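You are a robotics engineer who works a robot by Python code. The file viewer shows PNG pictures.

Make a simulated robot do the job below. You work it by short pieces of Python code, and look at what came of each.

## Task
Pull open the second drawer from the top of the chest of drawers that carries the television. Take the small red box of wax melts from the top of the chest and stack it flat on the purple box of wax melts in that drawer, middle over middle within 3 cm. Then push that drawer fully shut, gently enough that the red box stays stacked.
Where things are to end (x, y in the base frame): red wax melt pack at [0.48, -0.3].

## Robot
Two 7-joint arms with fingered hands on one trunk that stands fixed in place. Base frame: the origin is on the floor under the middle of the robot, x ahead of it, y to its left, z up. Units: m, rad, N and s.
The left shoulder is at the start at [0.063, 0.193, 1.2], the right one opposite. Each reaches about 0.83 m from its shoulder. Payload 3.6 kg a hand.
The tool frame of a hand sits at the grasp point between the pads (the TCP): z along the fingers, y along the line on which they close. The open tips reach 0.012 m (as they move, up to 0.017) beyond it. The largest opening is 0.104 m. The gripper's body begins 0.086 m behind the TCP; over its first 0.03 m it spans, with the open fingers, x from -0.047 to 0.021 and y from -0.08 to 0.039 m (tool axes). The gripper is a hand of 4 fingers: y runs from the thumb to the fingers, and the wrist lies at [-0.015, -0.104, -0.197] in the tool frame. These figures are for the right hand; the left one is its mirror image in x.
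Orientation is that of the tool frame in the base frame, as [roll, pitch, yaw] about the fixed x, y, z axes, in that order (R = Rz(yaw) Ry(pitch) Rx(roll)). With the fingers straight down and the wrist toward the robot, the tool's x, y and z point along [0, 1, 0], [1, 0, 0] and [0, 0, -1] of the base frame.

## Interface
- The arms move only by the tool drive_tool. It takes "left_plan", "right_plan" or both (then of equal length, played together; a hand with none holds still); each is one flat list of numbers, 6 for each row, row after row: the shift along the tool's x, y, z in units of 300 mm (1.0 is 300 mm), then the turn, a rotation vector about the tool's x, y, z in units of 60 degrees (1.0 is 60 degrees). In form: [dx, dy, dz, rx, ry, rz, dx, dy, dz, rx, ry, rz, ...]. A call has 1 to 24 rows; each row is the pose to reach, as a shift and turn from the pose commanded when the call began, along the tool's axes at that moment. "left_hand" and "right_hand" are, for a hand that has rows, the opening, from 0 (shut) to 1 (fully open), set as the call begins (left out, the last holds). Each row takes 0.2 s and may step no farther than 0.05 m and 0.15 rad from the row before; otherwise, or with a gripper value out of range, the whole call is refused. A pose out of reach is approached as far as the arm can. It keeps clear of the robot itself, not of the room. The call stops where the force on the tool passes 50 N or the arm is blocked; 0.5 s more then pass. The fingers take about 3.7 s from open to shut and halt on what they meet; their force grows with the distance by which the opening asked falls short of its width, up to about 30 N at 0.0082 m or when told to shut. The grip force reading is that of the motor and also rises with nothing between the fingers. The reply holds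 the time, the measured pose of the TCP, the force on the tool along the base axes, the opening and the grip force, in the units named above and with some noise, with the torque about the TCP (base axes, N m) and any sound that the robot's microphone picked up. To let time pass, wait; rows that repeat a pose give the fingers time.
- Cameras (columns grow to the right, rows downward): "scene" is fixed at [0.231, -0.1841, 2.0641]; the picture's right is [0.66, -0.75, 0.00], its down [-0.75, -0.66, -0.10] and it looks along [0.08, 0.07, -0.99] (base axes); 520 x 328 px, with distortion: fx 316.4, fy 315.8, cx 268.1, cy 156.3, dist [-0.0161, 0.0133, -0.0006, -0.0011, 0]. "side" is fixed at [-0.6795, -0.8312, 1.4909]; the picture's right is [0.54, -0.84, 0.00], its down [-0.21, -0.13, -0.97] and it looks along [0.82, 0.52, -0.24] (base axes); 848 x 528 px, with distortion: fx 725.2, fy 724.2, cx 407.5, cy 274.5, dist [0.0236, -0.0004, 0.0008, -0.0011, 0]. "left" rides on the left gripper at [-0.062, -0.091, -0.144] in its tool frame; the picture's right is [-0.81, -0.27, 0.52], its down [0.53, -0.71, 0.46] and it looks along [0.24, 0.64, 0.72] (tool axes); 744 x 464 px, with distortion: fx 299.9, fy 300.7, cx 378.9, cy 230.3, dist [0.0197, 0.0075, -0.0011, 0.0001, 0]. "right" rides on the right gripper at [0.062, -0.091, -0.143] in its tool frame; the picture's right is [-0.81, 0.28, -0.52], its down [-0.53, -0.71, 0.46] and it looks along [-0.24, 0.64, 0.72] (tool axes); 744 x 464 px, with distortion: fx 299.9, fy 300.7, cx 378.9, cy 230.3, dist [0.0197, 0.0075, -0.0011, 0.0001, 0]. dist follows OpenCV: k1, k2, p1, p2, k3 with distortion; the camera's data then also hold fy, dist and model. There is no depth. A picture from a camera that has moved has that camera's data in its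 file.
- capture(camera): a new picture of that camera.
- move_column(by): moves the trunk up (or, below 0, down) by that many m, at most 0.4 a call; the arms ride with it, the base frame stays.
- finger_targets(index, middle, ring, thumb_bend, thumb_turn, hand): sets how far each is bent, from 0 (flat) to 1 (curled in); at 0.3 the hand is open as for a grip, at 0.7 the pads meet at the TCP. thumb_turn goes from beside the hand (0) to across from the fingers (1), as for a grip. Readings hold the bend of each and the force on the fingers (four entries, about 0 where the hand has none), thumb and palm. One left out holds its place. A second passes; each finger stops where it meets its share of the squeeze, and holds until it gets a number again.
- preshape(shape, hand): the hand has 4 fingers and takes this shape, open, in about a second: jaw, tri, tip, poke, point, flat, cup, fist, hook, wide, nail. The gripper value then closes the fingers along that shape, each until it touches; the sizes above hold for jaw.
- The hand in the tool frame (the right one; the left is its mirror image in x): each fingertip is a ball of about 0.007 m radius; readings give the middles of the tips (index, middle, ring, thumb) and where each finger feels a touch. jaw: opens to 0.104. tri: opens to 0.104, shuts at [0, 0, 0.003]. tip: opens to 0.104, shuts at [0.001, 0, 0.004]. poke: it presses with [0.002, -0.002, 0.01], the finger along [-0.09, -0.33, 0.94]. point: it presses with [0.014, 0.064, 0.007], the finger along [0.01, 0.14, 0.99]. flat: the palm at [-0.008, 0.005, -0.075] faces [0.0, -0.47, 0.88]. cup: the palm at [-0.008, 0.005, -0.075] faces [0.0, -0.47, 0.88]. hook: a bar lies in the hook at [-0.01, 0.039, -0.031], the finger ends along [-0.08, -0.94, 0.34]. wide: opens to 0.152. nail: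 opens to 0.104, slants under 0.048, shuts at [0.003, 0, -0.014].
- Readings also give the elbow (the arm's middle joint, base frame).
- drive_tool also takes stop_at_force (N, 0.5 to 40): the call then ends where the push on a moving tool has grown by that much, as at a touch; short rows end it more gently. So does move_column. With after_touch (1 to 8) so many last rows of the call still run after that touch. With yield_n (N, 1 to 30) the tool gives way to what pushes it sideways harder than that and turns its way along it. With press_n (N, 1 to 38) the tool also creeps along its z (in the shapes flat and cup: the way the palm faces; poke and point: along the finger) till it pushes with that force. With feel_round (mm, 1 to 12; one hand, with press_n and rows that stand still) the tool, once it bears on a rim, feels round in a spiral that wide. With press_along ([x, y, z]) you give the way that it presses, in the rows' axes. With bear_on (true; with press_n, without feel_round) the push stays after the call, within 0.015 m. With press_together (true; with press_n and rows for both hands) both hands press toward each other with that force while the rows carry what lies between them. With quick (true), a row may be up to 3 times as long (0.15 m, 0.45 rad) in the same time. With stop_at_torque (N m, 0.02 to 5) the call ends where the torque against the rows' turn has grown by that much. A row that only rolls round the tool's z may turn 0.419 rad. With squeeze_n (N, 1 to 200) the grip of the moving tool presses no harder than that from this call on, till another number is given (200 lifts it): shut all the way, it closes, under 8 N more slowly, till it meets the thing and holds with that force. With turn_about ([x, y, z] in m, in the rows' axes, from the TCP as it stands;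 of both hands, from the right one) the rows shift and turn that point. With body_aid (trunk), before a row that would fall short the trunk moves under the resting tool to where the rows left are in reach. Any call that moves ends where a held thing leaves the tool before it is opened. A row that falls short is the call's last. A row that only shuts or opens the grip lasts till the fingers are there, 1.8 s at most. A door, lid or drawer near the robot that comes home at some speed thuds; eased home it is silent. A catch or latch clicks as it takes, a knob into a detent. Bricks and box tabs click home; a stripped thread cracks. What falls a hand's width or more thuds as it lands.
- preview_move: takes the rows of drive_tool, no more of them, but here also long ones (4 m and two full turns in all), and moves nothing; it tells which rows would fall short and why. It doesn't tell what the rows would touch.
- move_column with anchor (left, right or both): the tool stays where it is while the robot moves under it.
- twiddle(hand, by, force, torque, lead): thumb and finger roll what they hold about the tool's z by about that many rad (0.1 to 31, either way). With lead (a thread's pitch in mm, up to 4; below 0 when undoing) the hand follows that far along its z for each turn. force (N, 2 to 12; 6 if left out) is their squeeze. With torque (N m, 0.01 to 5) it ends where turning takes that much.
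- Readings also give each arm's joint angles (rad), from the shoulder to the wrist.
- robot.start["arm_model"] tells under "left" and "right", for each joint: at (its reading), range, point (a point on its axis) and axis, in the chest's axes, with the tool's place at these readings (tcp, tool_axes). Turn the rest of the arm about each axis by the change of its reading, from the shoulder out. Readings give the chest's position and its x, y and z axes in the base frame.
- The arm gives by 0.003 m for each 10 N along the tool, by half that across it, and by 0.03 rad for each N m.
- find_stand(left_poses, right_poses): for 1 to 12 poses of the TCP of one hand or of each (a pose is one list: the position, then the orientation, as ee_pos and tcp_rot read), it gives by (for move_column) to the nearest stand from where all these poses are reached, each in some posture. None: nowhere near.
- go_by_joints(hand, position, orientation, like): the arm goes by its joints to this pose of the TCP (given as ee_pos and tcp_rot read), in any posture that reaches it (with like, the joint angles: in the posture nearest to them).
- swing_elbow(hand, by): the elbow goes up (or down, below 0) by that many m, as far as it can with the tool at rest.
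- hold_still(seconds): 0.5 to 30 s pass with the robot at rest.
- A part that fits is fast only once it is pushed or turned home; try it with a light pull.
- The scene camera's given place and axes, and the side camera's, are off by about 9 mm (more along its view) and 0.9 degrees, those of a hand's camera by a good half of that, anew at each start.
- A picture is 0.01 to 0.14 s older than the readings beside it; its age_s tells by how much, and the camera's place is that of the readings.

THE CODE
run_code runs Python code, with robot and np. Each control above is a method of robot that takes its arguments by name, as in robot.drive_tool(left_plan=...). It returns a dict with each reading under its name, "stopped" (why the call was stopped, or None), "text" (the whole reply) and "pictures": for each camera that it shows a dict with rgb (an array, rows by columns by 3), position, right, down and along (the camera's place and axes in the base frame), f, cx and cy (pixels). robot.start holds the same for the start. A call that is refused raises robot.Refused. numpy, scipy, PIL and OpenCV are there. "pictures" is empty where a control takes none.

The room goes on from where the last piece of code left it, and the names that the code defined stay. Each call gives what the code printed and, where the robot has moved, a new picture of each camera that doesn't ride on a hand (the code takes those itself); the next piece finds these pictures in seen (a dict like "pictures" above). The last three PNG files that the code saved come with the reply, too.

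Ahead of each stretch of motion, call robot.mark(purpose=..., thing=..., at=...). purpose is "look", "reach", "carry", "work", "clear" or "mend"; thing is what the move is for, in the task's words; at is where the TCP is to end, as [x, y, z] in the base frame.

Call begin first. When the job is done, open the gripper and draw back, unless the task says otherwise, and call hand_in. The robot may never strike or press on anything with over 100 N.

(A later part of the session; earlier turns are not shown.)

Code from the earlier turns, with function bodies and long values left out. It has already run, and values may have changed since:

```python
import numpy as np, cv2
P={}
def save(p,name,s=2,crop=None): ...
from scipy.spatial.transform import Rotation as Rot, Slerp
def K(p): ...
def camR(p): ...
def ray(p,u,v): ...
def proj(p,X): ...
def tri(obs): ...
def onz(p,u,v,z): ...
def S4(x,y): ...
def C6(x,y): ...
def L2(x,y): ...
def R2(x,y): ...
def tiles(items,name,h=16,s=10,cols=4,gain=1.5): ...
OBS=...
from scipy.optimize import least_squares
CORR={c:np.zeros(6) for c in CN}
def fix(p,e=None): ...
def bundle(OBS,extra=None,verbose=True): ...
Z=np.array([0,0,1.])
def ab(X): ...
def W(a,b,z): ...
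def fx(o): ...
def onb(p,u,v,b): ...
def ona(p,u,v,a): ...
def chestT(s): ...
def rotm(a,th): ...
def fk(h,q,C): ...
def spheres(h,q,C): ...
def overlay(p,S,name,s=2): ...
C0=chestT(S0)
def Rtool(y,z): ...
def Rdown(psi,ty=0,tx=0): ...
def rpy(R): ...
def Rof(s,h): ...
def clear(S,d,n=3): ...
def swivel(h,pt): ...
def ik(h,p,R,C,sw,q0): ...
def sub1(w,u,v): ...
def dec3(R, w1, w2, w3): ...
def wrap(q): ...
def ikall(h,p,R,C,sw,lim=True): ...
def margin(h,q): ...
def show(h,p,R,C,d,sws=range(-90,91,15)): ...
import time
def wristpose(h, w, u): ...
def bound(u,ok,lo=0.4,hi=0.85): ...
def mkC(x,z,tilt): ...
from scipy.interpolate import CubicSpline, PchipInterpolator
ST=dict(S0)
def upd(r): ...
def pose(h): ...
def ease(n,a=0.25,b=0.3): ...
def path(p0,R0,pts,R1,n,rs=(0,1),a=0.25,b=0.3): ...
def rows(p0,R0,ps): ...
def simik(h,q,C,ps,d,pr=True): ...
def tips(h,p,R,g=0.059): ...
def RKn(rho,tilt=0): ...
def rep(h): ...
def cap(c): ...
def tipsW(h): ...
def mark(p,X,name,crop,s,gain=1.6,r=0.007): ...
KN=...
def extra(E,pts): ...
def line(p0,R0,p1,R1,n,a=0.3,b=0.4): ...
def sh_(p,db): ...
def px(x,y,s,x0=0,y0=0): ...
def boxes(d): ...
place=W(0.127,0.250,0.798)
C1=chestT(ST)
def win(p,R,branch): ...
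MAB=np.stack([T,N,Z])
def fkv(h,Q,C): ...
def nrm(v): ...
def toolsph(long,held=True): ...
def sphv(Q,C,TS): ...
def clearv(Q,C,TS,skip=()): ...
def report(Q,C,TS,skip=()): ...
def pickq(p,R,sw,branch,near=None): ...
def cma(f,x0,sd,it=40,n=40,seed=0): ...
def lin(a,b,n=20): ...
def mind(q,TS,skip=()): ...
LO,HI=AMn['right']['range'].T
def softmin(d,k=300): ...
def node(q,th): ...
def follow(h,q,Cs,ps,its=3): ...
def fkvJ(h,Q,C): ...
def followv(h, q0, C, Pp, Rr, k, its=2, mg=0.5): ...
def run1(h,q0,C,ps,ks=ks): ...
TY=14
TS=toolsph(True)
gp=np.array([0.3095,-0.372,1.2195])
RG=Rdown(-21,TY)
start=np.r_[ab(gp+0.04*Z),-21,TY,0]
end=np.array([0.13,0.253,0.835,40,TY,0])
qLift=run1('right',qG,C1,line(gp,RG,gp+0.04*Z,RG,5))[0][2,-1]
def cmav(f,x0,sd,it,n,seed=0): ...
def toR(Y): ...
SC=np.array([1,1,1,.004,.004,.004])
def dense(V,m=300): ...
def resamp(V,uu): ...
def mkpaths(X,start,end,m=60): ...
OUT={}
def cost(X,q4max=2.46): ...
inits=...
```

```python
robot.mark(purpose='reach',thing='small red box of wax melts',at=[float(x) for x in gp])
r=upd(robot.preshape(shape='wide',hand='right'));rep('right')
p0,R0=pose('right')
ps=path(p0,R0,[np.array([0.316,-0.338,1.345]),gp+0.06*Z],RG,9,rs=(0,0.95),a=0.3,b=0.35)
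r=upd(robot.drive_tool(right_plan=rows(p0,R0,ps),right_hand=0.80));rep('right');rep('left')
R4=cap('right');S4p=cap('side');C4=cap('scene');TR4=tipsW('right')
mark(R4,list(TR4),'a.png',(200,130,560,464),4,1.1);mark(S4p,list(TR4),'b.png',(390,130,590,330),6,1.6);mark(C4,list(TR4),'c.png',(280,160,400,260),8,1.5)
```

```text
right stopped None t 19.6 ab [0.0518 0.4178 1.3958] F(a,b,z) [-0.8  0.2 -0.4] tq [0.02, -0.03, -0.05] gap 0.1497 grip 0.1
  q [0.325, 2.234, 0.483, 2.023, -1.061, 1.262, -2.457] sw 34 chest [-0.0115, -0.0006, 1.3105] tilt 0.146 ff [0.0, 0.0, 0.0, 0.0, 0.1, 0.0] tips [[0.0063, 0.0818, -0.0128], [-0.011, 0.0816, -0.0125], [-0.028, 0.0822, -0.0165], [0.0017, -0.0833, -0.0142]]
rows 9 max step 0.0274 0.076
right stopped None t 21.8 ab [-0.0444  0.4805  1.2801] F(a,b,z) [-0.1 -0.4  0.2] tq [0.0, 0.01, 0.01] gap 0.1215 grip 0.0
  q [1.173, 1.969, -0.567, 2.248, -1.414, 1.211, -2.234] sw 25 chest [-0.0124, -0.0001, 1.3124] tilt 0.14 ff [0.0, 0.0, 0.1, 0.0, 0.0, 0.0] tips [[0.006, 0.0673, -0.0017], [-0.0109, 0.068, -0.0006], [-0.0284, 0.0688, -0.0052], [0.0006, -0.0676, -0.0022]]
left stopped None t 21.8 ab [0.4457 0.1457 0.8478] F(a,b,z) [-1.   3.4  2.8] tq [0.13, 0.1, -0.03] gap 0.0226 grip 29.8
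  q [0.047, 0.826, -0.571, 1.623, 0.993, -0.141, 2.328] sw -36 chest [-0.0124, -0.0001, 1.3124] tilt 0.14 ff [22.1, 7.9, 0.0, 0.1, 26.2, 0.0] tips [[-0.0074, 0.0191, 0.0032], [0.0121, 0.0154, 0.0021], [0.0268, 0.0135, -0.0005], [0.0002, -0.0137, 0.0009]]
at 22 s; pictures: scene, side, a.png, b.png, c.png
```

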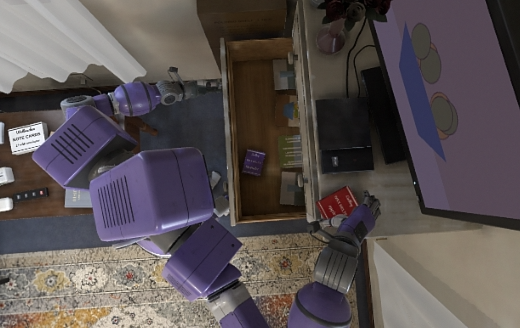

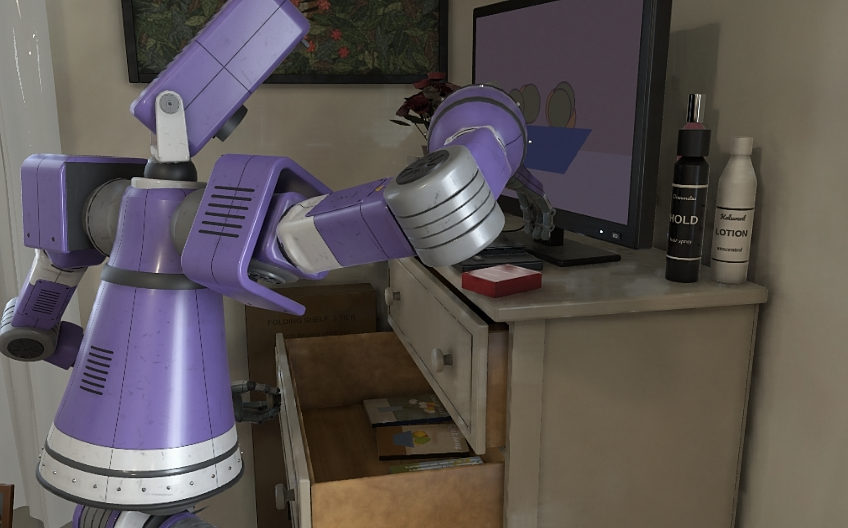

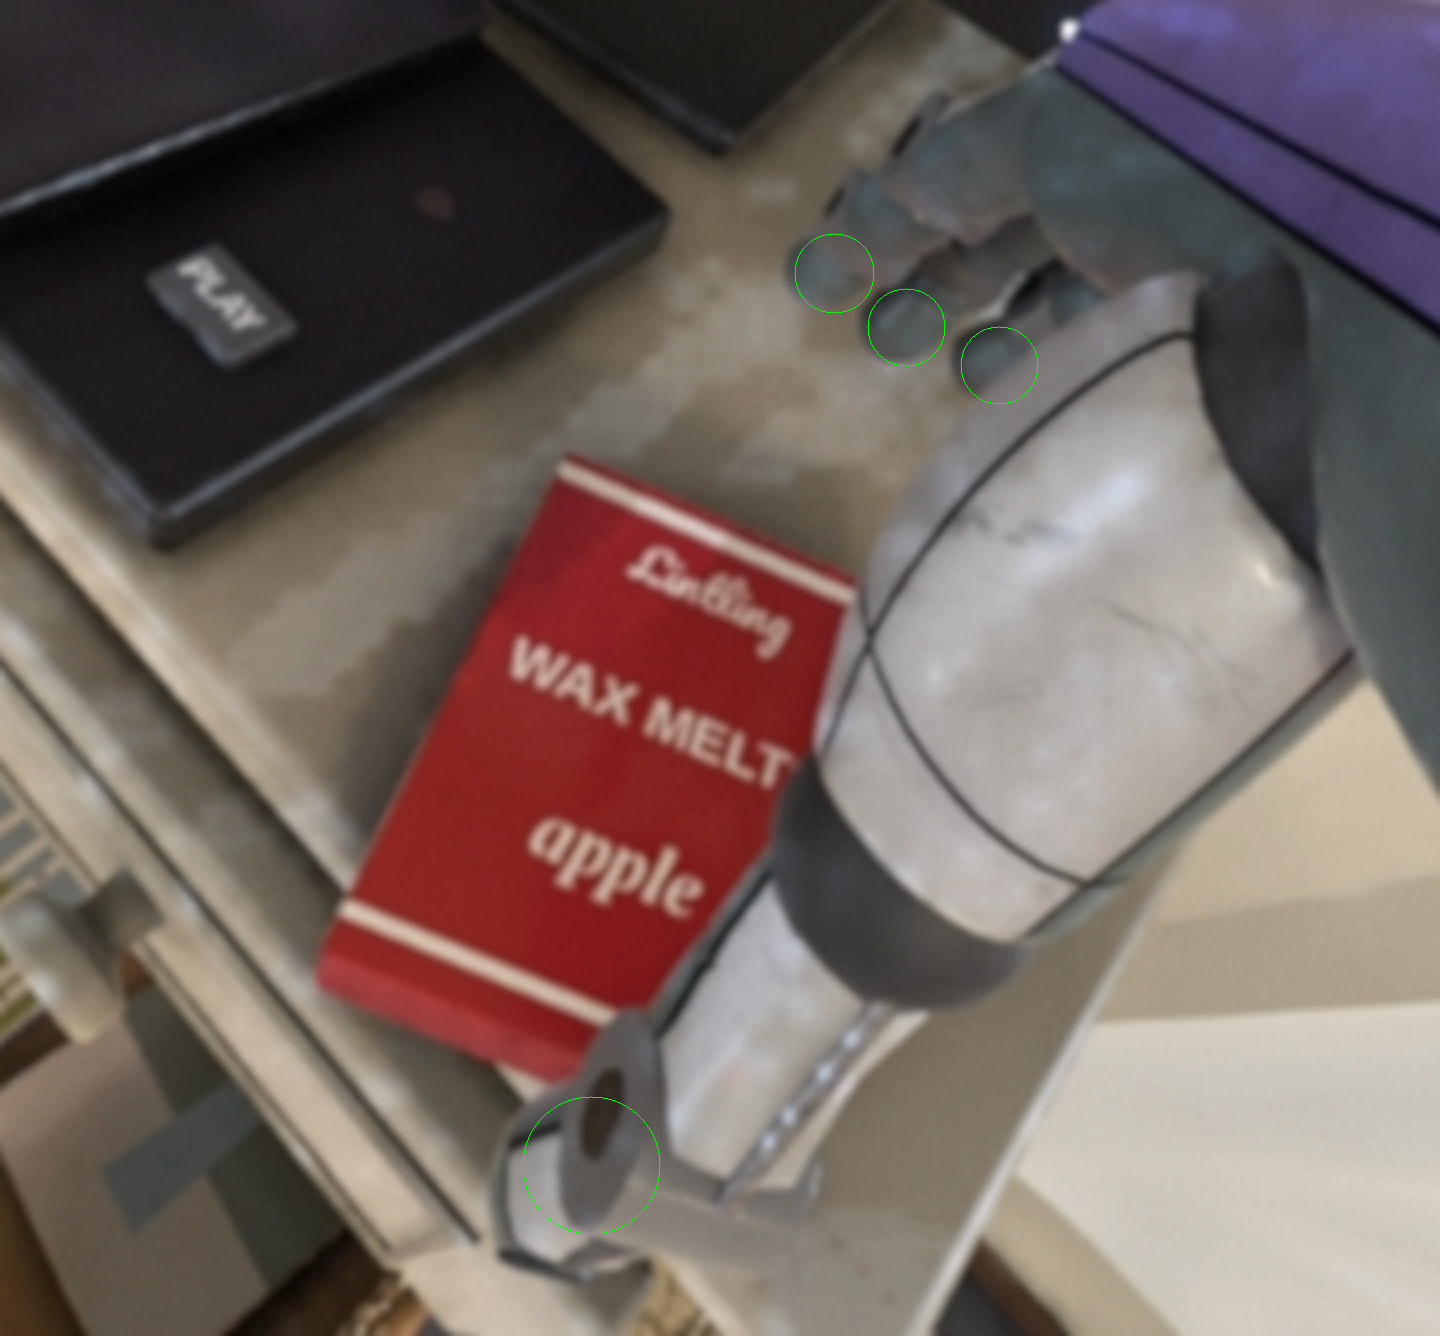

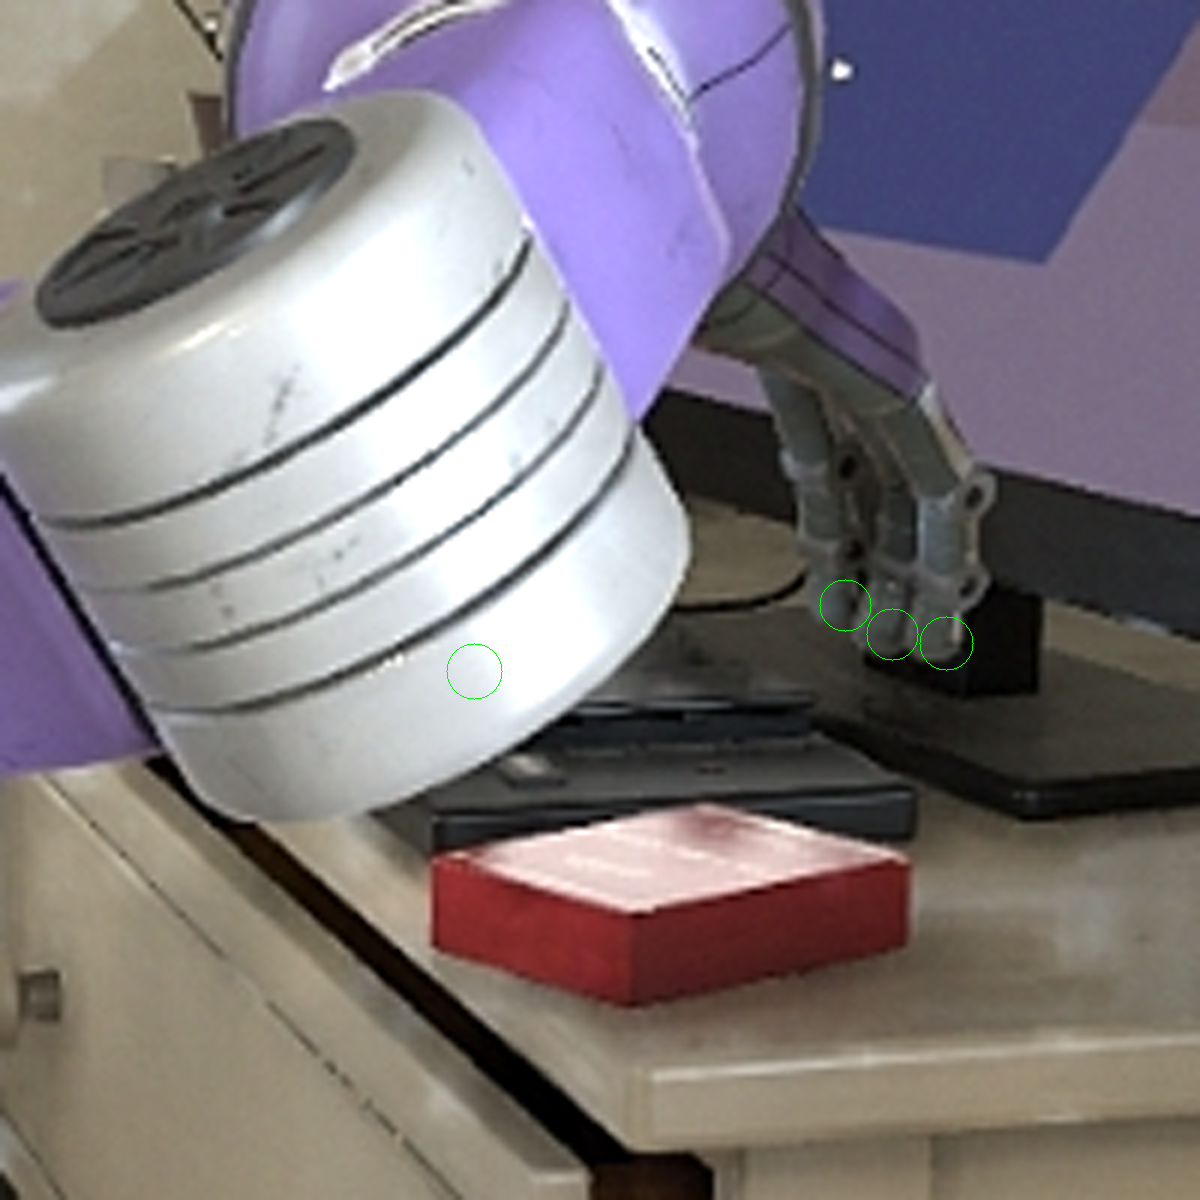

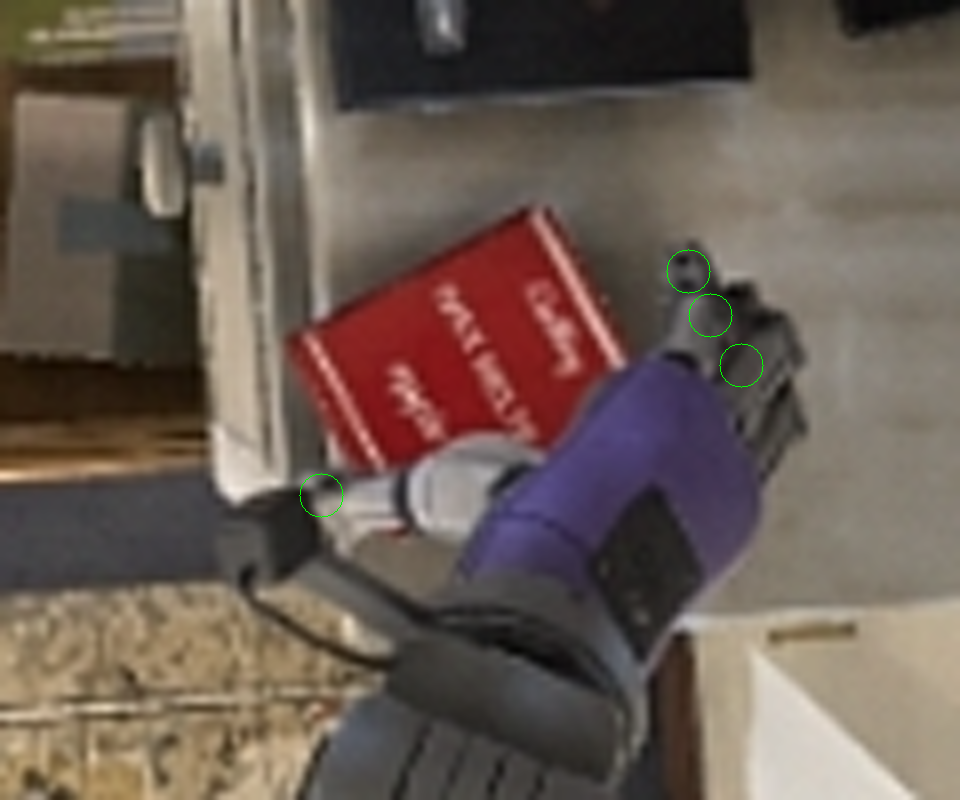

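```python
a4=lambda x,y:(R4,*px(x,y,4,200,130));b4=lambda x,y:(S4p,*px(x,y,6,390,130));c4=lambda x,y:(C4,*px(x,y,8,280,160))
OBS['redC']=[a4(568,451),b4(703,802),c4(543,202)]
OBS['redB']+=[a4(325,945),c4(291,343)];OBS['redB0']+=[a4(314,987)];OBS['dvdB']+=[a4(163,522)];OBS['dvdC']+=[a4(672,209)];OBS['led']+=[a4(1069,29)]
for i,(x,y) in enumerate([(828,273),(901,327),(994,365)]): KN.append((R4,TR4[i],*a4(x,y)[1:],1.5))
for i,(x,y) in enumerate([(836,600),(886,631),(938,638)]): KN.append((S4p,TR4[i],*b4(x,y)[1:],1))
E,pts,mod=bundle(OBS,extra,verbose=False);CORR.update(E);print(E)
print(np.round(extra(E,pts),1))
for k in ('redA','redB','redC','redB0','k1n','k2f','d1f'): print(k,pts[k],ab(pts[k]),[(proj(fix(p),pts[k])[0]-[u,v]).round(1).tolist() for p,u,v in OBS[k]])
v=pts['redC']-pts['redB'];w=pts['redA']-pts['redC'];rcen=(pts['redA']+pts['redB'])/2
print(np.linalg.norm(v),np.degrees(np.arctan2(v[1],v[0])),np.linalg.norm(w),np.degrees(np.arctan2(w[1],w[0])),rcen)
print('top corner',ab(onz(*fx(b4(640,1070)),pts['redB0'][2])),'side edge',ab(onz(*fx(a4(1020,1170)),pts['redB0'][2])),'front edge',ab(onz(*fx(a4(200,730)),pts['redB0'][2]-0.02)))
C1=chestT(ST);qn=np.array(ST['right_joint angles']);nm,X,r_,_,_=sphv(qn[None],C1,toolsph(True,False))
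overlay(fix(S4p),list(zip(nm,X[0],r_)),'a.png');overlay(fix(C4),list(zip(nm,X[0],r_)),'b.png',3)
```

```text
{'scene': array([-0.0006,  0.0103, -0.0167, -0.0064,  0.0078,  0.0072]), 'side': array([-0.0017,  0.0016, -0.0049,  0.0044,  0.005 ,  0.0041]), 'left': array([ 0.0026,  0.0006,  0.003 ,  0.0042, -0.0036, -0.0111]), 'right': array([-0.0022,  0.0044,  0.0116, -0.0002, -0.0067, -0.0018])}
[-0.4  0.6 -0.2  0.1  0.2 -0.4  0.6  0.3  0.1  0.8 -0.  -0.2 -0.4  0.5 -0.5 -0.6 -0.6 -0.5  0.3 -0.1  0.2 -0.1  0.2 -0.1  0.4  0.5 -0.2 -0.   0.2  0.4]
redA [ 0.3402 -0.4262  1.2252] [-0.0608  0.5419  1.2252] [[-0.0, -0.2], [-0.3, 0.7], [0.1, -0.2]]
redB [ 0.2772 -0.3212  1.2254] [-0.0311  0.4231  1.2254] [[-0.3, -0.1], [0.1, -0.8], [0.1, 0.8], [0.0, 0.3]]
redC [ 0.3684 -0.3558  1.2261] [0.0089 0.5121 1.2261] [[-0.3, -0.0], [0.4, -0.1], [0.1, 0.6]]
redB0 [ 0.2765 -0.321   1.2016] [-0.0315  0.4225  1.2016] [[-0.8, 0.1], [0.0, -0.2], [0.4, -0.2]]
k1n [ 0.307  -0.2602  1.0604] [0.0331 0.401  1.0604] [[-0.3, 0.2], [0.4, 0.5]]
k2f [0.6205 0.0095 0.8445] [0.4454 0.432  0.8445] [[0.4, -0.4], [0.5, -0.1], [0.0, -0.0]]
d1f [0.7155 0.1119 1.1626] [0.5851 0.4268 1.1626] [[0.1, 0.5], [0.3, -0.3]]
0.09757013681518943 -20.76140835095571 0.07587228518840047 -111.84950977916456 [ 0.3087 -0.3737  1.2253]
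top corner [-0.1506  0.4379  1.2016] side edge [-0.1385  0.4873  1.2016] front edge [0.0215 0.4381 1.1816]
at 22 s; pictures: a.png, b.png
```

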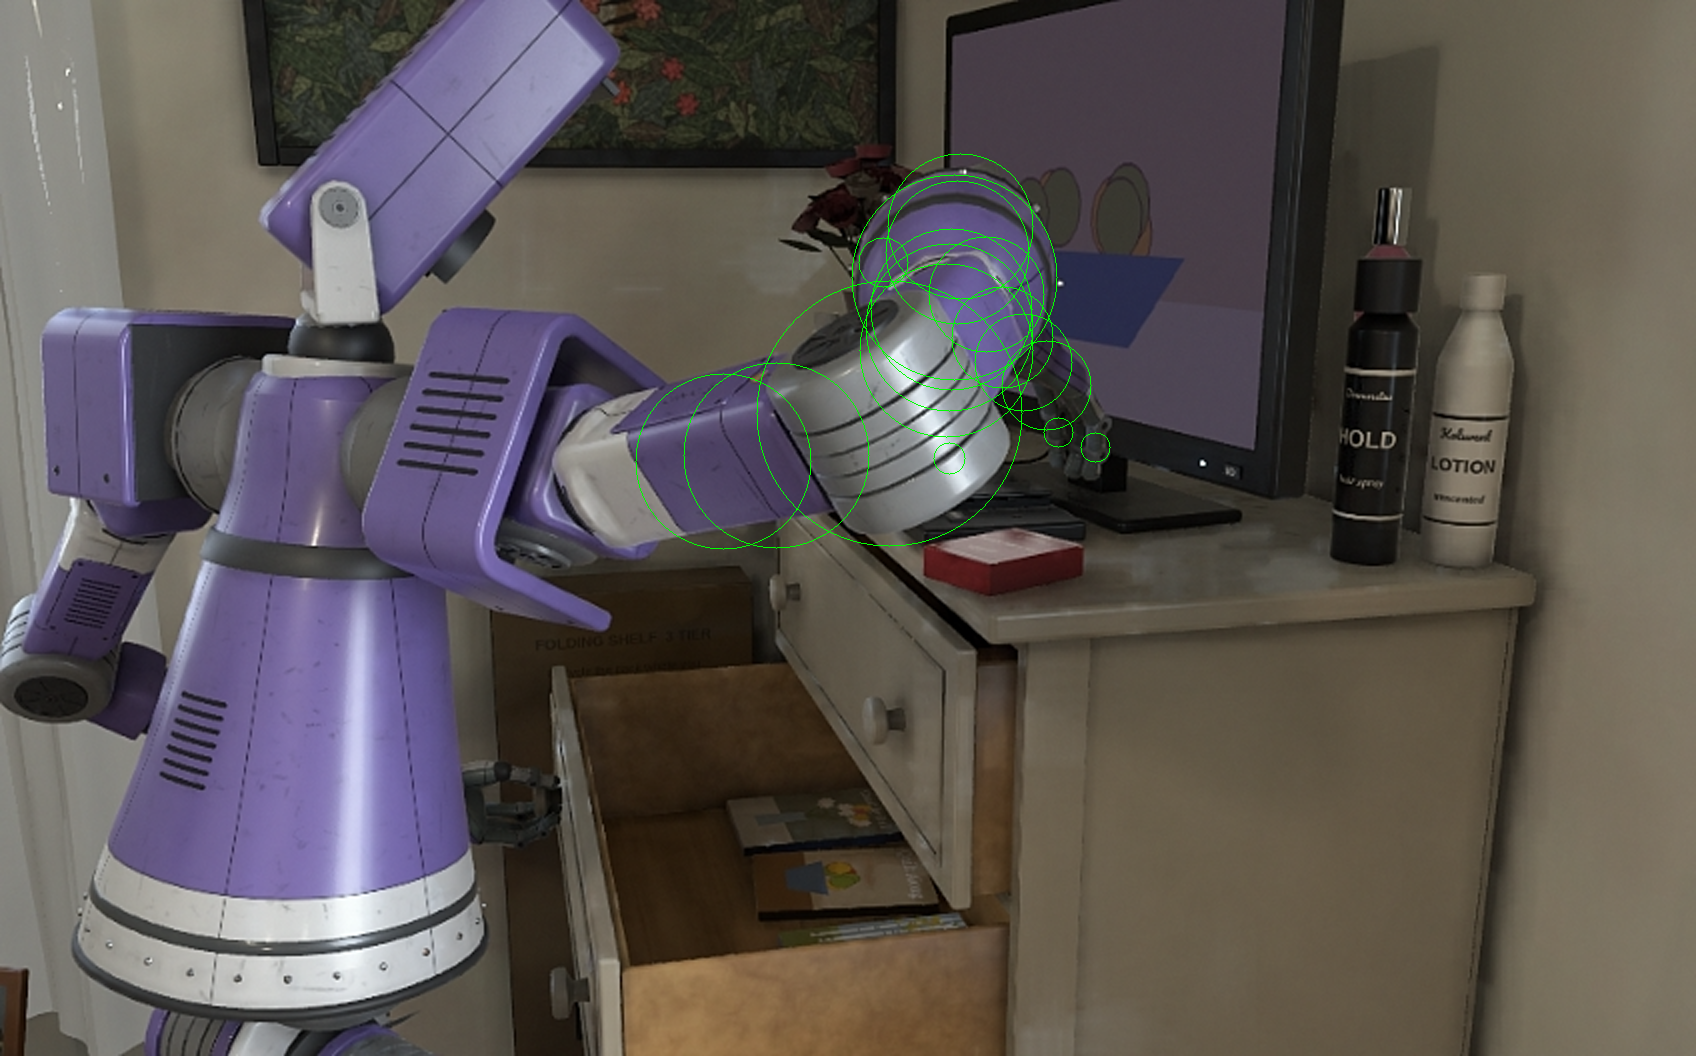

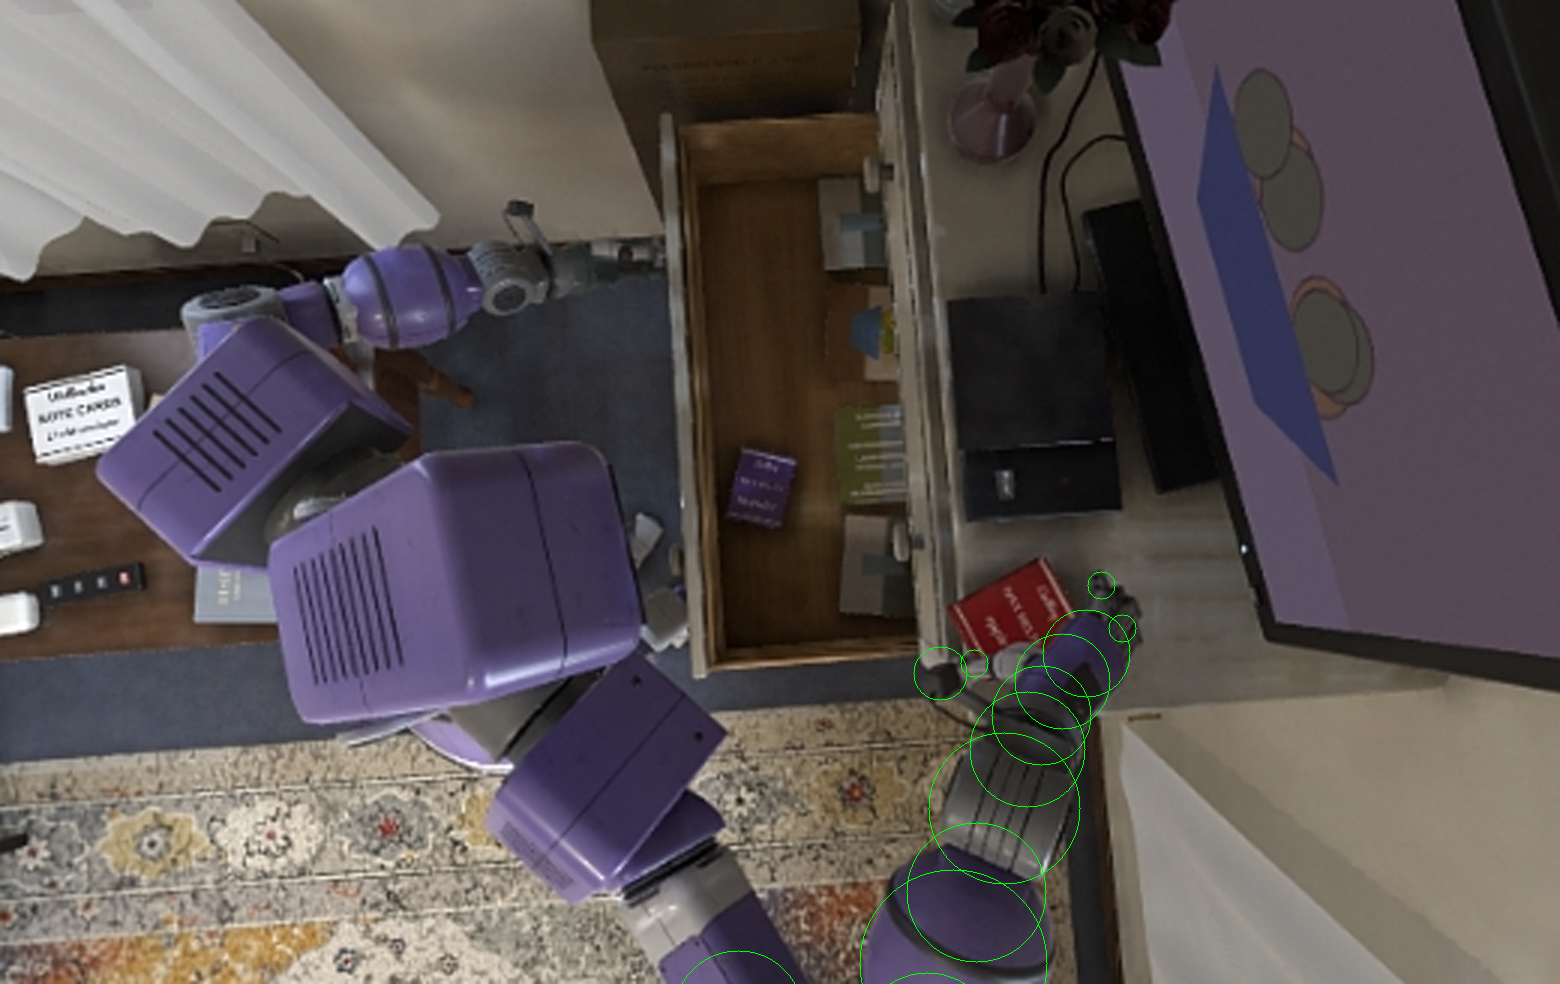

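```python
gp=np.array([0.3092,-0.3722,1.2185]);RG=Rdown(-21.2,TY)
p0,R0=pose('right')
robot.mark(purpose='reach',thing='small red box of wax melts',at=[float(x) for x in gp])
r=upd(robot.drive_tool(right_plan=rows(p0,R0,line(p0,R0,gp,RG,6)),right_hand=0.77));rep('right')
if r['stopped'] is None and np.linalg.norm(r['right_contact_force'])<3:
    r=upd(robot.drive_tool(right_plan=[0.]*6,right_hand=0.0,squeeze_n=12));rep('right');print(r.get('right_touch'))
pG,RGm=pose('right');print(pG,Rot.from_matrix(RG.T@RGm).as_rotvec())
R5=cap('right');S5=cap('side');C5=cap('scene')
mark(R5,list(tipsW('right')),'a.png',(200,130,560,464),3,1.1);mark(S5,list(tipsW('right')),'b.png',(420,210,580,330),7,1.6)
```

```text
rows 6 max step 0.0156 0.002
right stopped None t 23.2 ab [-0.0447  0.4838  1.2167] F(a,b,z) [ 0.3 -0.7 -1. ] tq [-0.01, 0.01, -0.02] gap 0.1158 grip 0.1
  q [1.168, 2.03, -0.806, 2.346, -1.573, 0.995, -2.178] sw 25 chest [-0.0123, -0.0001, 1.3124] tilt 0.14 ff [0.0, 0.0, 0.0, 0.0, 0.0, 0.0] tips [[0.0053, 0.0659, -0.001], [-0.0109, 0.0661, 0.001], [-0.028, 0.0662, -0.0046], [-0.0003, -0.0659, -0.0021]]
right stopped None t 24.7 ab [-0.044   0.4822  1.2187] F(a,b,z) [-0.7 -0.7  2.1] tq [0.05, 0.08, 0.03] gap 0.0937 grip 11.4
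  q [1.168, 2.03, -0.803, 2.344, -1.569, 0.997, -2.18] sw 25 chest [-0.0125, -0.0001, 1.3124] tilt 0.14 ff [7.8, 4.7, 1.4, 0.0, 14.7, 0.1] tips [[0.0061, 0.0556, 0.0041], [-0.0108, 0.053, 0.0038], [-0.027, 0.0538, 0.0007], [0.0, -0.0569, 0.0013]]
[[0.0056, 0.0489, -0.005], [-0.0106, 0.0493, 0.0042], [-0.0273, 0.0491, 0.0004], [0.0008, -0.0497, -0.0059]]
[ 0.3099 -0.3721  1.2187] [-0.0048 -0.0013  0.0008]
at 25 s; pictures: scene, side, a.png, b.png
```

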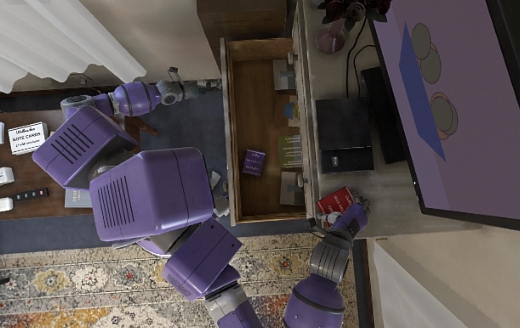

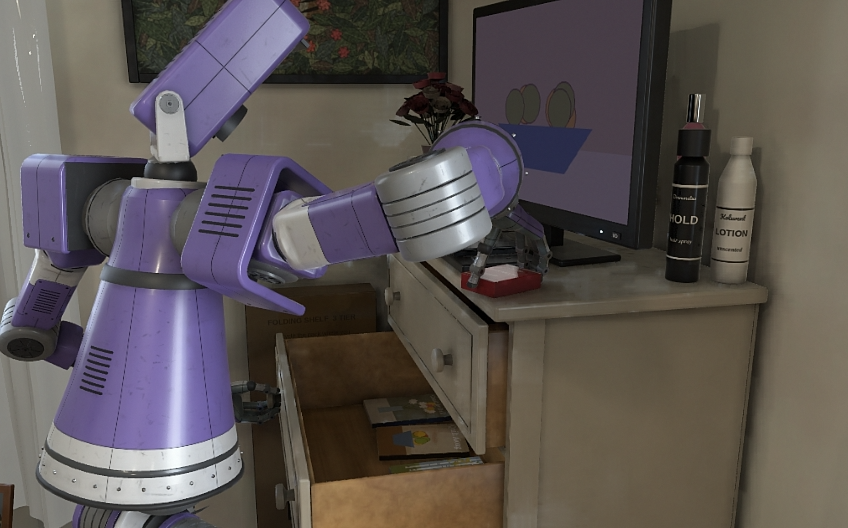

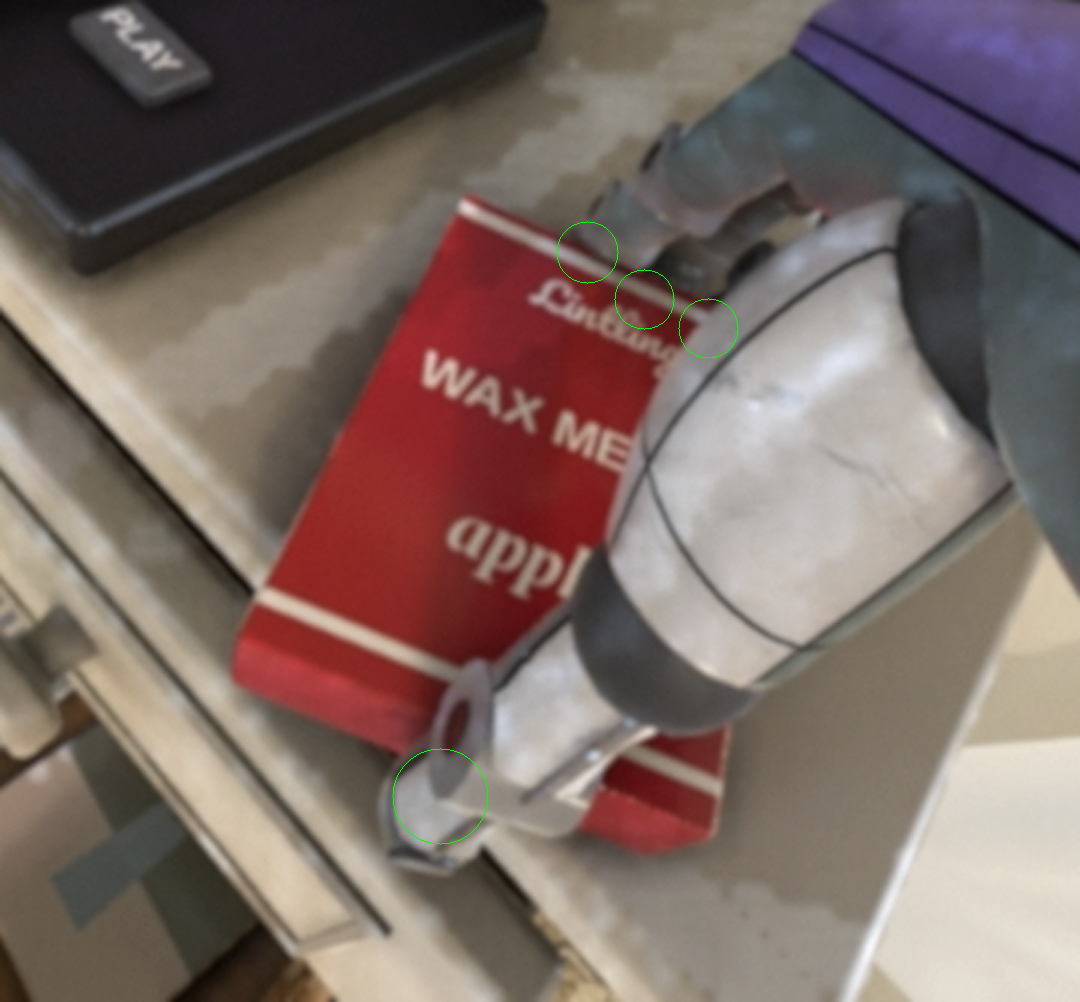

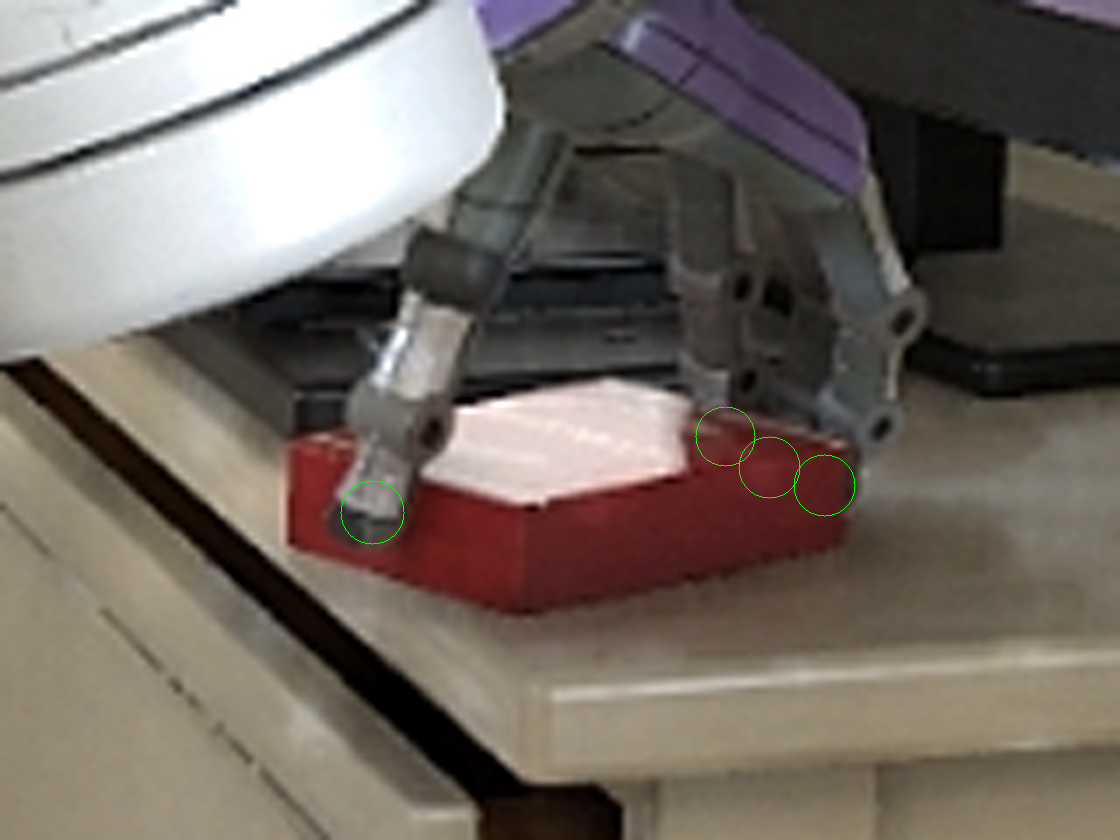

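```python
C1=chestT(ST);qG=np.array(ST['right_joint angles'])
def link1(q1,C): return C[:3,:3]@rotm(np.array([0,-1.,0]),q1),C[:3,:3]@np.array([0.02,0,0])+C[:3,3]
ob=[(P['side'],0.665,C0,-1,px(600,746,2)),(P['side'],0.665,C0,1,px(738,635,2)),(P['scene'],0.665,C0,1,px(787,645,3)),(S4p,1.173,C1,-1,px(608,624,2)),(C4,1.173,C1,1,px(725,733,3)),(S4p,0.323,C1,-1,(268,302)),(S4p,0.323,C1,1,(345,255))]
def rr(v):
    o=[]
    for p,q1,C,sg,uv in ob:
        R,t=link1(q1,C);o+=list(proj(fix(p),t+R@np.array([v[0] if sg>0 else -v[1],v[2],v[3]]))[0]-uv)
    return o
s=least_squares(rr,[0.08,0.08,-0.22,-0.1]);print(s.x,np.round(s.fun,1))
COV=(np.array([-s.x[1],s.x[2],s.x[3]]),np.array([s.x[0],-0.12,0.08]))
def toolsph(long,held=True):
    S=[('palm',(-0.012,-0.015,-0.095),0.035),('palm',(-0.027,0.022,-0.07),0.021),('palm',(0.005,0.022,-0.07),0.021),('cam',(0.064,-0.097,-0.150),0.019),('cam',(0.04,-0.088,-0.16),0.016),
       ('fing',(0.008,0.062,-0.025),0.013),('fing',(-0.033,0.062,-0.028),0.014),('fing',(0,-0.058,-0.02),0.012),('fing',(0,-0.058,0.001),0.009),('fing',(-0.027,0.056,0.0),0.009),('fing',(0.006,0.056,0.003),0.009)]
    if held:
        Rb=Rot.from_euler('y',-TY,degrees=True).as_matrix()
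        S+=[('box',Rb@np.array((sx*0.036-0.002,sy*0.047,sz*0.01+0.005)),0.003) for sx in(-1,1) for sy in(-1,0,1) for sz in(-1,1)]
    return S
_clearv=globals().get('_clearv',clearv)
def clearv(Q,C,TS,skip=()):
    d,nm,names,p,R=_clearv(Q,C,TS,skip);_,X,r,_,_=sphv(Q,C,TS)
    Xc=(X-C[:3,3])@C[:3,:3]-[0.02,0,0];R1=Rot.from_rotvec(np.outer(Q[:,0],[0,-1.,0])).as_matrix();Y=np.einsum('nsi,nij->nsj',Xc,R1)
    dd=np.maximum(COV[0]-Y,Y-COV[1]);e=np.linalg.norm(np.maximum(dd,0),axis=-1)+np.minimum(dd.max(-1),0)-r;e[:,:2]=1
    d[...,names.index('shoulder')]=e;return d,nm,names,p,R
TS=toolsph(True)
start=np.r_[ab(gp+0.04*Z),-21.2,TY,0]
qLift=run1('right',qG,C1,line(gp,RG,gp+0.04*Z,RG,5))[0][2,-1]
for k_ in ('d1',):
    t0=time.time();v,xb=cmav(lambda X:cost(X,2.475),OUT[k_][1],[.008,.005,.008,3,2,3]*4,70,80);print(v,time.time()-t0);print(xb.reshape(-1,6).round(3))
    Pp,Rr=mkpaths([xb],start,end);Q,err=followv('right',qLift,C1,Pp,Rr,np.array([1.3]));report(Q[0,1::2],C1,TS)
```

```text
[ 0.0816  0.0786 -0.2341 -0.0474] [ 1.5  1.   0.8  0.7 -0.6  0.   0.5 -0.4  0.3 -0.3 -1.9 -0.9 -0.6 -1. ]
-0.007252545509175827 34.09565806388855
[[ 0.012  0.376  1.29  -4.005 16.598  2.739]
 [ 0.058  0.306  1.142 31.249 22.415 10.686]
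 [ 0.012  0.291  1.007 33.413 22.362  7.896]
 [ 0.017  0.267  0.932 36.778 16.478  0.136]]
[-0.035  0.462  1.269] [ 1.18  1.98 -0.59  2.31 -1.41  1.17 -2.21] sw 25 tilt 14 0.038 box dvd
[-0.026  0.443  1.278] [ 1.18  1.96 -0.53  2.34 -1.37  1.21 -2.2 ] sw 24 tilt 15 0.039 box dvd
[-0.016  0.424  1.286] [ 1.17  1.92 -0.45  2.36 -1.33  1.26 -2.18] sw 22 tilt 15 0.043 box dvd
[-0.005  0.405  1.291] [ 1.16  1.87 -0.38  2.38 -1.29  1.3  -2.17] sw 19 tilt 16 0.052 box dvd
[0.005 0.387 1.292] [ 1.13  1.82 -0.31  2.4  -1.26  1.33 -2.16] sw 15 tilt 16 0.054 fing dvd
[0.015 0.371 1.288] [ 1.1   1.75 -0.26  2.41 -1.25  1.35 -2.17] sw 11 tilt 17 0.047 fing dvd
[0.025 0.359 1.28 ] [ 1.07  1.69 -0.24  2.43 -1.25  1.36 -2.18] sw 7 tilt 18 0.043 fing dvd
[0.033 0.348 1.268] [ 1.05  1.63 -0.25  2.44 -1.25  1.36 -2.21] sw 4 tilt 19 0.044 box dvd
[0.041 0.339 1.255] [ 1.02  1.58 -0.27  2.45 -1.26  1.35 -2.25] sw 1 tilt 20 0.041 fing dvd
[0.047 0.331 1.239] [ 0.99  1.54 -0.3   2.46 -1.27  1.33 -2.3 ] sw -2 tilt 21 0.04 fing dvd
[0.052 0.324 1.222] [ 0.96  1.51 -0.33  2.46 -1.29  1.31 -2.35] sw -4 tilt 21 0.043 fing top
[0.056 0.318 1.203] [ 0.92  1.49 -0.37  2.46 -1.31  1.28 -2.41] sw -5 tilt 22 0.046 fing top
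[0.059 0.313 1.182] [ 0.87  1.47 -0.41  2.46 -1.34  1.25 -2.47] sw -6 tilt 23 0.045 fing dr1
[0.059 0.308 1.161] [ 0.81  1.46 -0.44  2.46 -1.37  1.2  -2.54] sw -6 tilt 24 0.047 fing dr1
[0.057 0.305 1.137] [ 0.75  1.48 -0.49  2.46 -1.4   1.14 -2.6 ] sw -5 tilt 25 0.047 palm dr1
[0.051 0.302 1.113] [ 0.67  1.51 -0.53  2.47 -1.43  1.05 -2.66] sw -3 tilt 25 0.045 palm dr1
[0.044 0.3   1.089] [ 0.6   1.56 -0.59  2.47 -1.47  0.95 -2.72] sw 0 tilt 26 0.039 ball top
[0.034 0.299 1.065] [ 0.54  1.61 -0.65  2.47 -1.52  0.83 -2.77] sw 2 tilt 26 0.028 palm k1n
[0.025 0.296 1.041] [ 0.48  1.65 -0.72  2.47 -1.58  0.71 -2.8 ] sw 4 tilt 25 0.02 palm k1n
[0.016 0.293 1.018] [ 0.43  1.68 -0.8   2.47 -1.68  0.6  -2.8 ] sw 5 tilt 24 0.023 palm k1n
[0.009 0.288 0.996] [ 0.37  1.68 -0.87  2.47 -1.83  0.49 -2.77] sw 5 tilt 23 0.024 wrist dr1
[0.007 0.281 0.974] [ 0.33  1.65 -0.93  2.47 -2.05  0.42 -2.68] sw 3 tilt 21 0.028 ball top
[0.009 0.274 0.953] [ 0.29  1.6  -0.99  2.46 -2.3   0.38 -2.56] sw 1 tilt 18 0.033 fing sideN
[0.016 0.267 0.933] [ 0.27  1.52 -1.02  2.43 -2.49  0.39 -2.48] sw -2 tilt 17 0.036 fing sideN
[0.03  0.262 0.914] [ 0.25  1.42 -1.02  2.38 -2.57  0.43 -2.48] sw -5 tilt 15 0.039 box front
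[0.048 0.258 0.896] [ 0.26  1.31 -1.02  2.33 -2.58  0.49 -2.53] sw -8 tilt 15 0.037 box front
[0.068 0.256 0.879] [ 0.29  1.21 -1.03  2.27 -2.57  0.54 -2.58] sw -11 tilt 14 0.035 box front
[0.088 0.255 0.864] [ 0.33  1.11 -1.05  2.2  -2.55  0.58 -2.63] sw -13 tilt 14 0.032 ball dr1
[0.109 0.254 0.849] [ 0.38  1.02 -1.08  2.12 -2.53  0.61 -2.66] sw -14 tilt 14 0.03 ball dr1
[0.13  0.253 0.835] [ 0.43  0.94 -1.12  2.04 -2.52  0.64 -2.69] sw -15 tilt 14 0.031 ball dr1
at 25 s; pictures: none, as the robot has not moved
```

```python
V=np.vstack([np.r_[ab(gp),-21.2,TY,0],np.r_[ab(gp)+[0.001,-0.003,0.025],-21,TY,0],[-0.030,0.452,1.276,-16,14.5,0.5],xb.reshape(-1,6),end])
Yd,ud=dense(V,600)
u1=ud[np.argmin(np.abs(Yd[:,2]-1.14)+(ud<0.3))];print(u1)
def seg(V,u0,u1,n,a,b):
    Y=resamp(V,u0+(u1-u0)*ease(n,a,b));return list(zip(Y[:,:3]@MAB,toR(Y)))
ps=seg(V,0,u1,20,0.25,0.15)
p0,R0=pose('right');pl=rows(p0,R0,ps)
Q=run1('right',qG,C1,ps,[1.3])[0][0];report(Q[::2],C1,TS)
pv=robot.preview_move(right_plan=rows(p0,R0,seg(V,0,1,24,0,0)));print(pv['text'])
if 'every row is in reach' in pv['text']:
    robot.mark(purpose='carry',thing='small red box of wax melts, onto the purple box in the drawer',at=[float(x) for x in place])
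    r=upd(robot.drive_tool(right_plan=pl));rep('right');rep('left');print('pred',Q[-1],ab(ps[-1][0]))
    R6=cap('right');S6=cap('side');C6p=cap('scene');save(R6,'right.png')
    C1=chestT(ST);qn=np.array(ST['right_joint angles']);nm,X,r_,_,_=sphv(qn[None],C1,TS)
    overlay(fix(S6),list(zip(nm,X[0],r_)),'a.png');overlay(fix(C6p),list(zip(nm,X[0],r_)),'b.png',3)
```

```text
0.5169539186850085
rows 20 max step 0.0235 0.079
[-0.045  0.482  1.221] [ 1.17  2.03 -0.8   2.34 -1.56  1.   -2.18] sw 26 tilt 14 0.001 box top
[-0.044  0.479  1.242] [ 1.18  2.02 -0.72  2.32 -1.5   1.07 -2.2 ] sw 26 tilt 14 0.022 box top
[-0.033  0.459  1.271] [ 1.19  1.98 -0.59  2.31 -1.39  1.18 -2.24] sw 25 tilt 14 0.038 box dvd
[-0.014  0.421  1.29 ] [ 1.17  1.91 -0.43  2.35 -1.3   1.27 -2.22] sw 21 tilt 15 0.047 box dvd
[0.008 0.382 1.292] [ 1.12  1.8  -0.3   2.4  -1.26  1.34 -2.17] sw 14 tilt 17 0.052 fing dvd
[0.028 0.354 1.275] [ 1.06  1.67 -0.24  2.44 -1.25  1.36 -2.18] sw 6 tilt 18 0.043 fing dvd
[0.043 0.335 1.248] [ 1.01  1.57 -0.28  2.46 -1.27  1.34 -2.25] sw 0 tilt 20 0.04 fing dvd
[0.054 0.321 1.214] [ 0.95  1.51 -0.35  2.47 -1.3   1.29 -2.37] sw -4 tilt 22 0.043 fing top
[0.059 0.311 1.174] [ 0.85  1.47 -0.43  2.47 -1.35  1.23 -2.49] sw -6 tilt 24 0.045 fing dr1
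[0.058 0.306 1.143] [ 0.77  1.47 -0.48  2.46 -1.39  1.16 -2.59] sw -5 tilt 25 0.048 palm dr1
rows 24 max step 0.0334 0.101
every row is in reach
right fingertips at the last pose, as now bent (base frame): [[0.31, -0.045, 0.833], [0.318, -0.059, 0.829], [0.33, -0.071, 0.829], [0.227, -0.122, 0.833]]
right stopped None t 29.0 ab [0.0564 0.3048 1.1389] F(a,b,z) [ 0.1  1.1 -0.3] tq [0.0, 0.02, 0.02] gap 0.0945 grip 11.8
  q [0.787, 1.485, -0.52, 2.464, -1.395, 1.134, -2.599] sw -5 chest [-0.0121, -0.0002, 1.3122] tilt 0.141 ff [6.9, 5.6, 2.1, 0.0, 14.1, 0.0] tips [[0.006, 0.0551, 0.004], [-0.0114, 0.0548, 0.0042], [-0.0278, 0.0541, -0.0005], [0.0006, -0.0585, 0.0015]]
left stopped None t 29.0 ab [0.4438 0.1457 0.8484] F(a,b,z) [-2.7  3.3  0.9] tq [0.13, 0.12, -0.08] gap 0.0224 grip 29.8
  q [0.047, 0.827, -0.572, 1.625, 0.995, -0.141, 2.327] sw -36 chest [-0.0121, -0.0002, 1.3122] tilt 0.141 ff [23.9, 11.4, 0.0, 0.0, 25.7, 0.0] tips [[-0.0081, 0.0187, 0.0031], [0.0103, 0.0148, 0.0016], [0.0268, 0.0135, -0.0005], [-0.0004, -0.0134, 0.001]]
pred [ 0.761   1.4763 -0.4898  2.4633 -1.3983  1.1475 -2.5968] [0.0571 0.3052 1.1394]
at 29 s; pictures: scene, side, right.png, a.png, b.png
```

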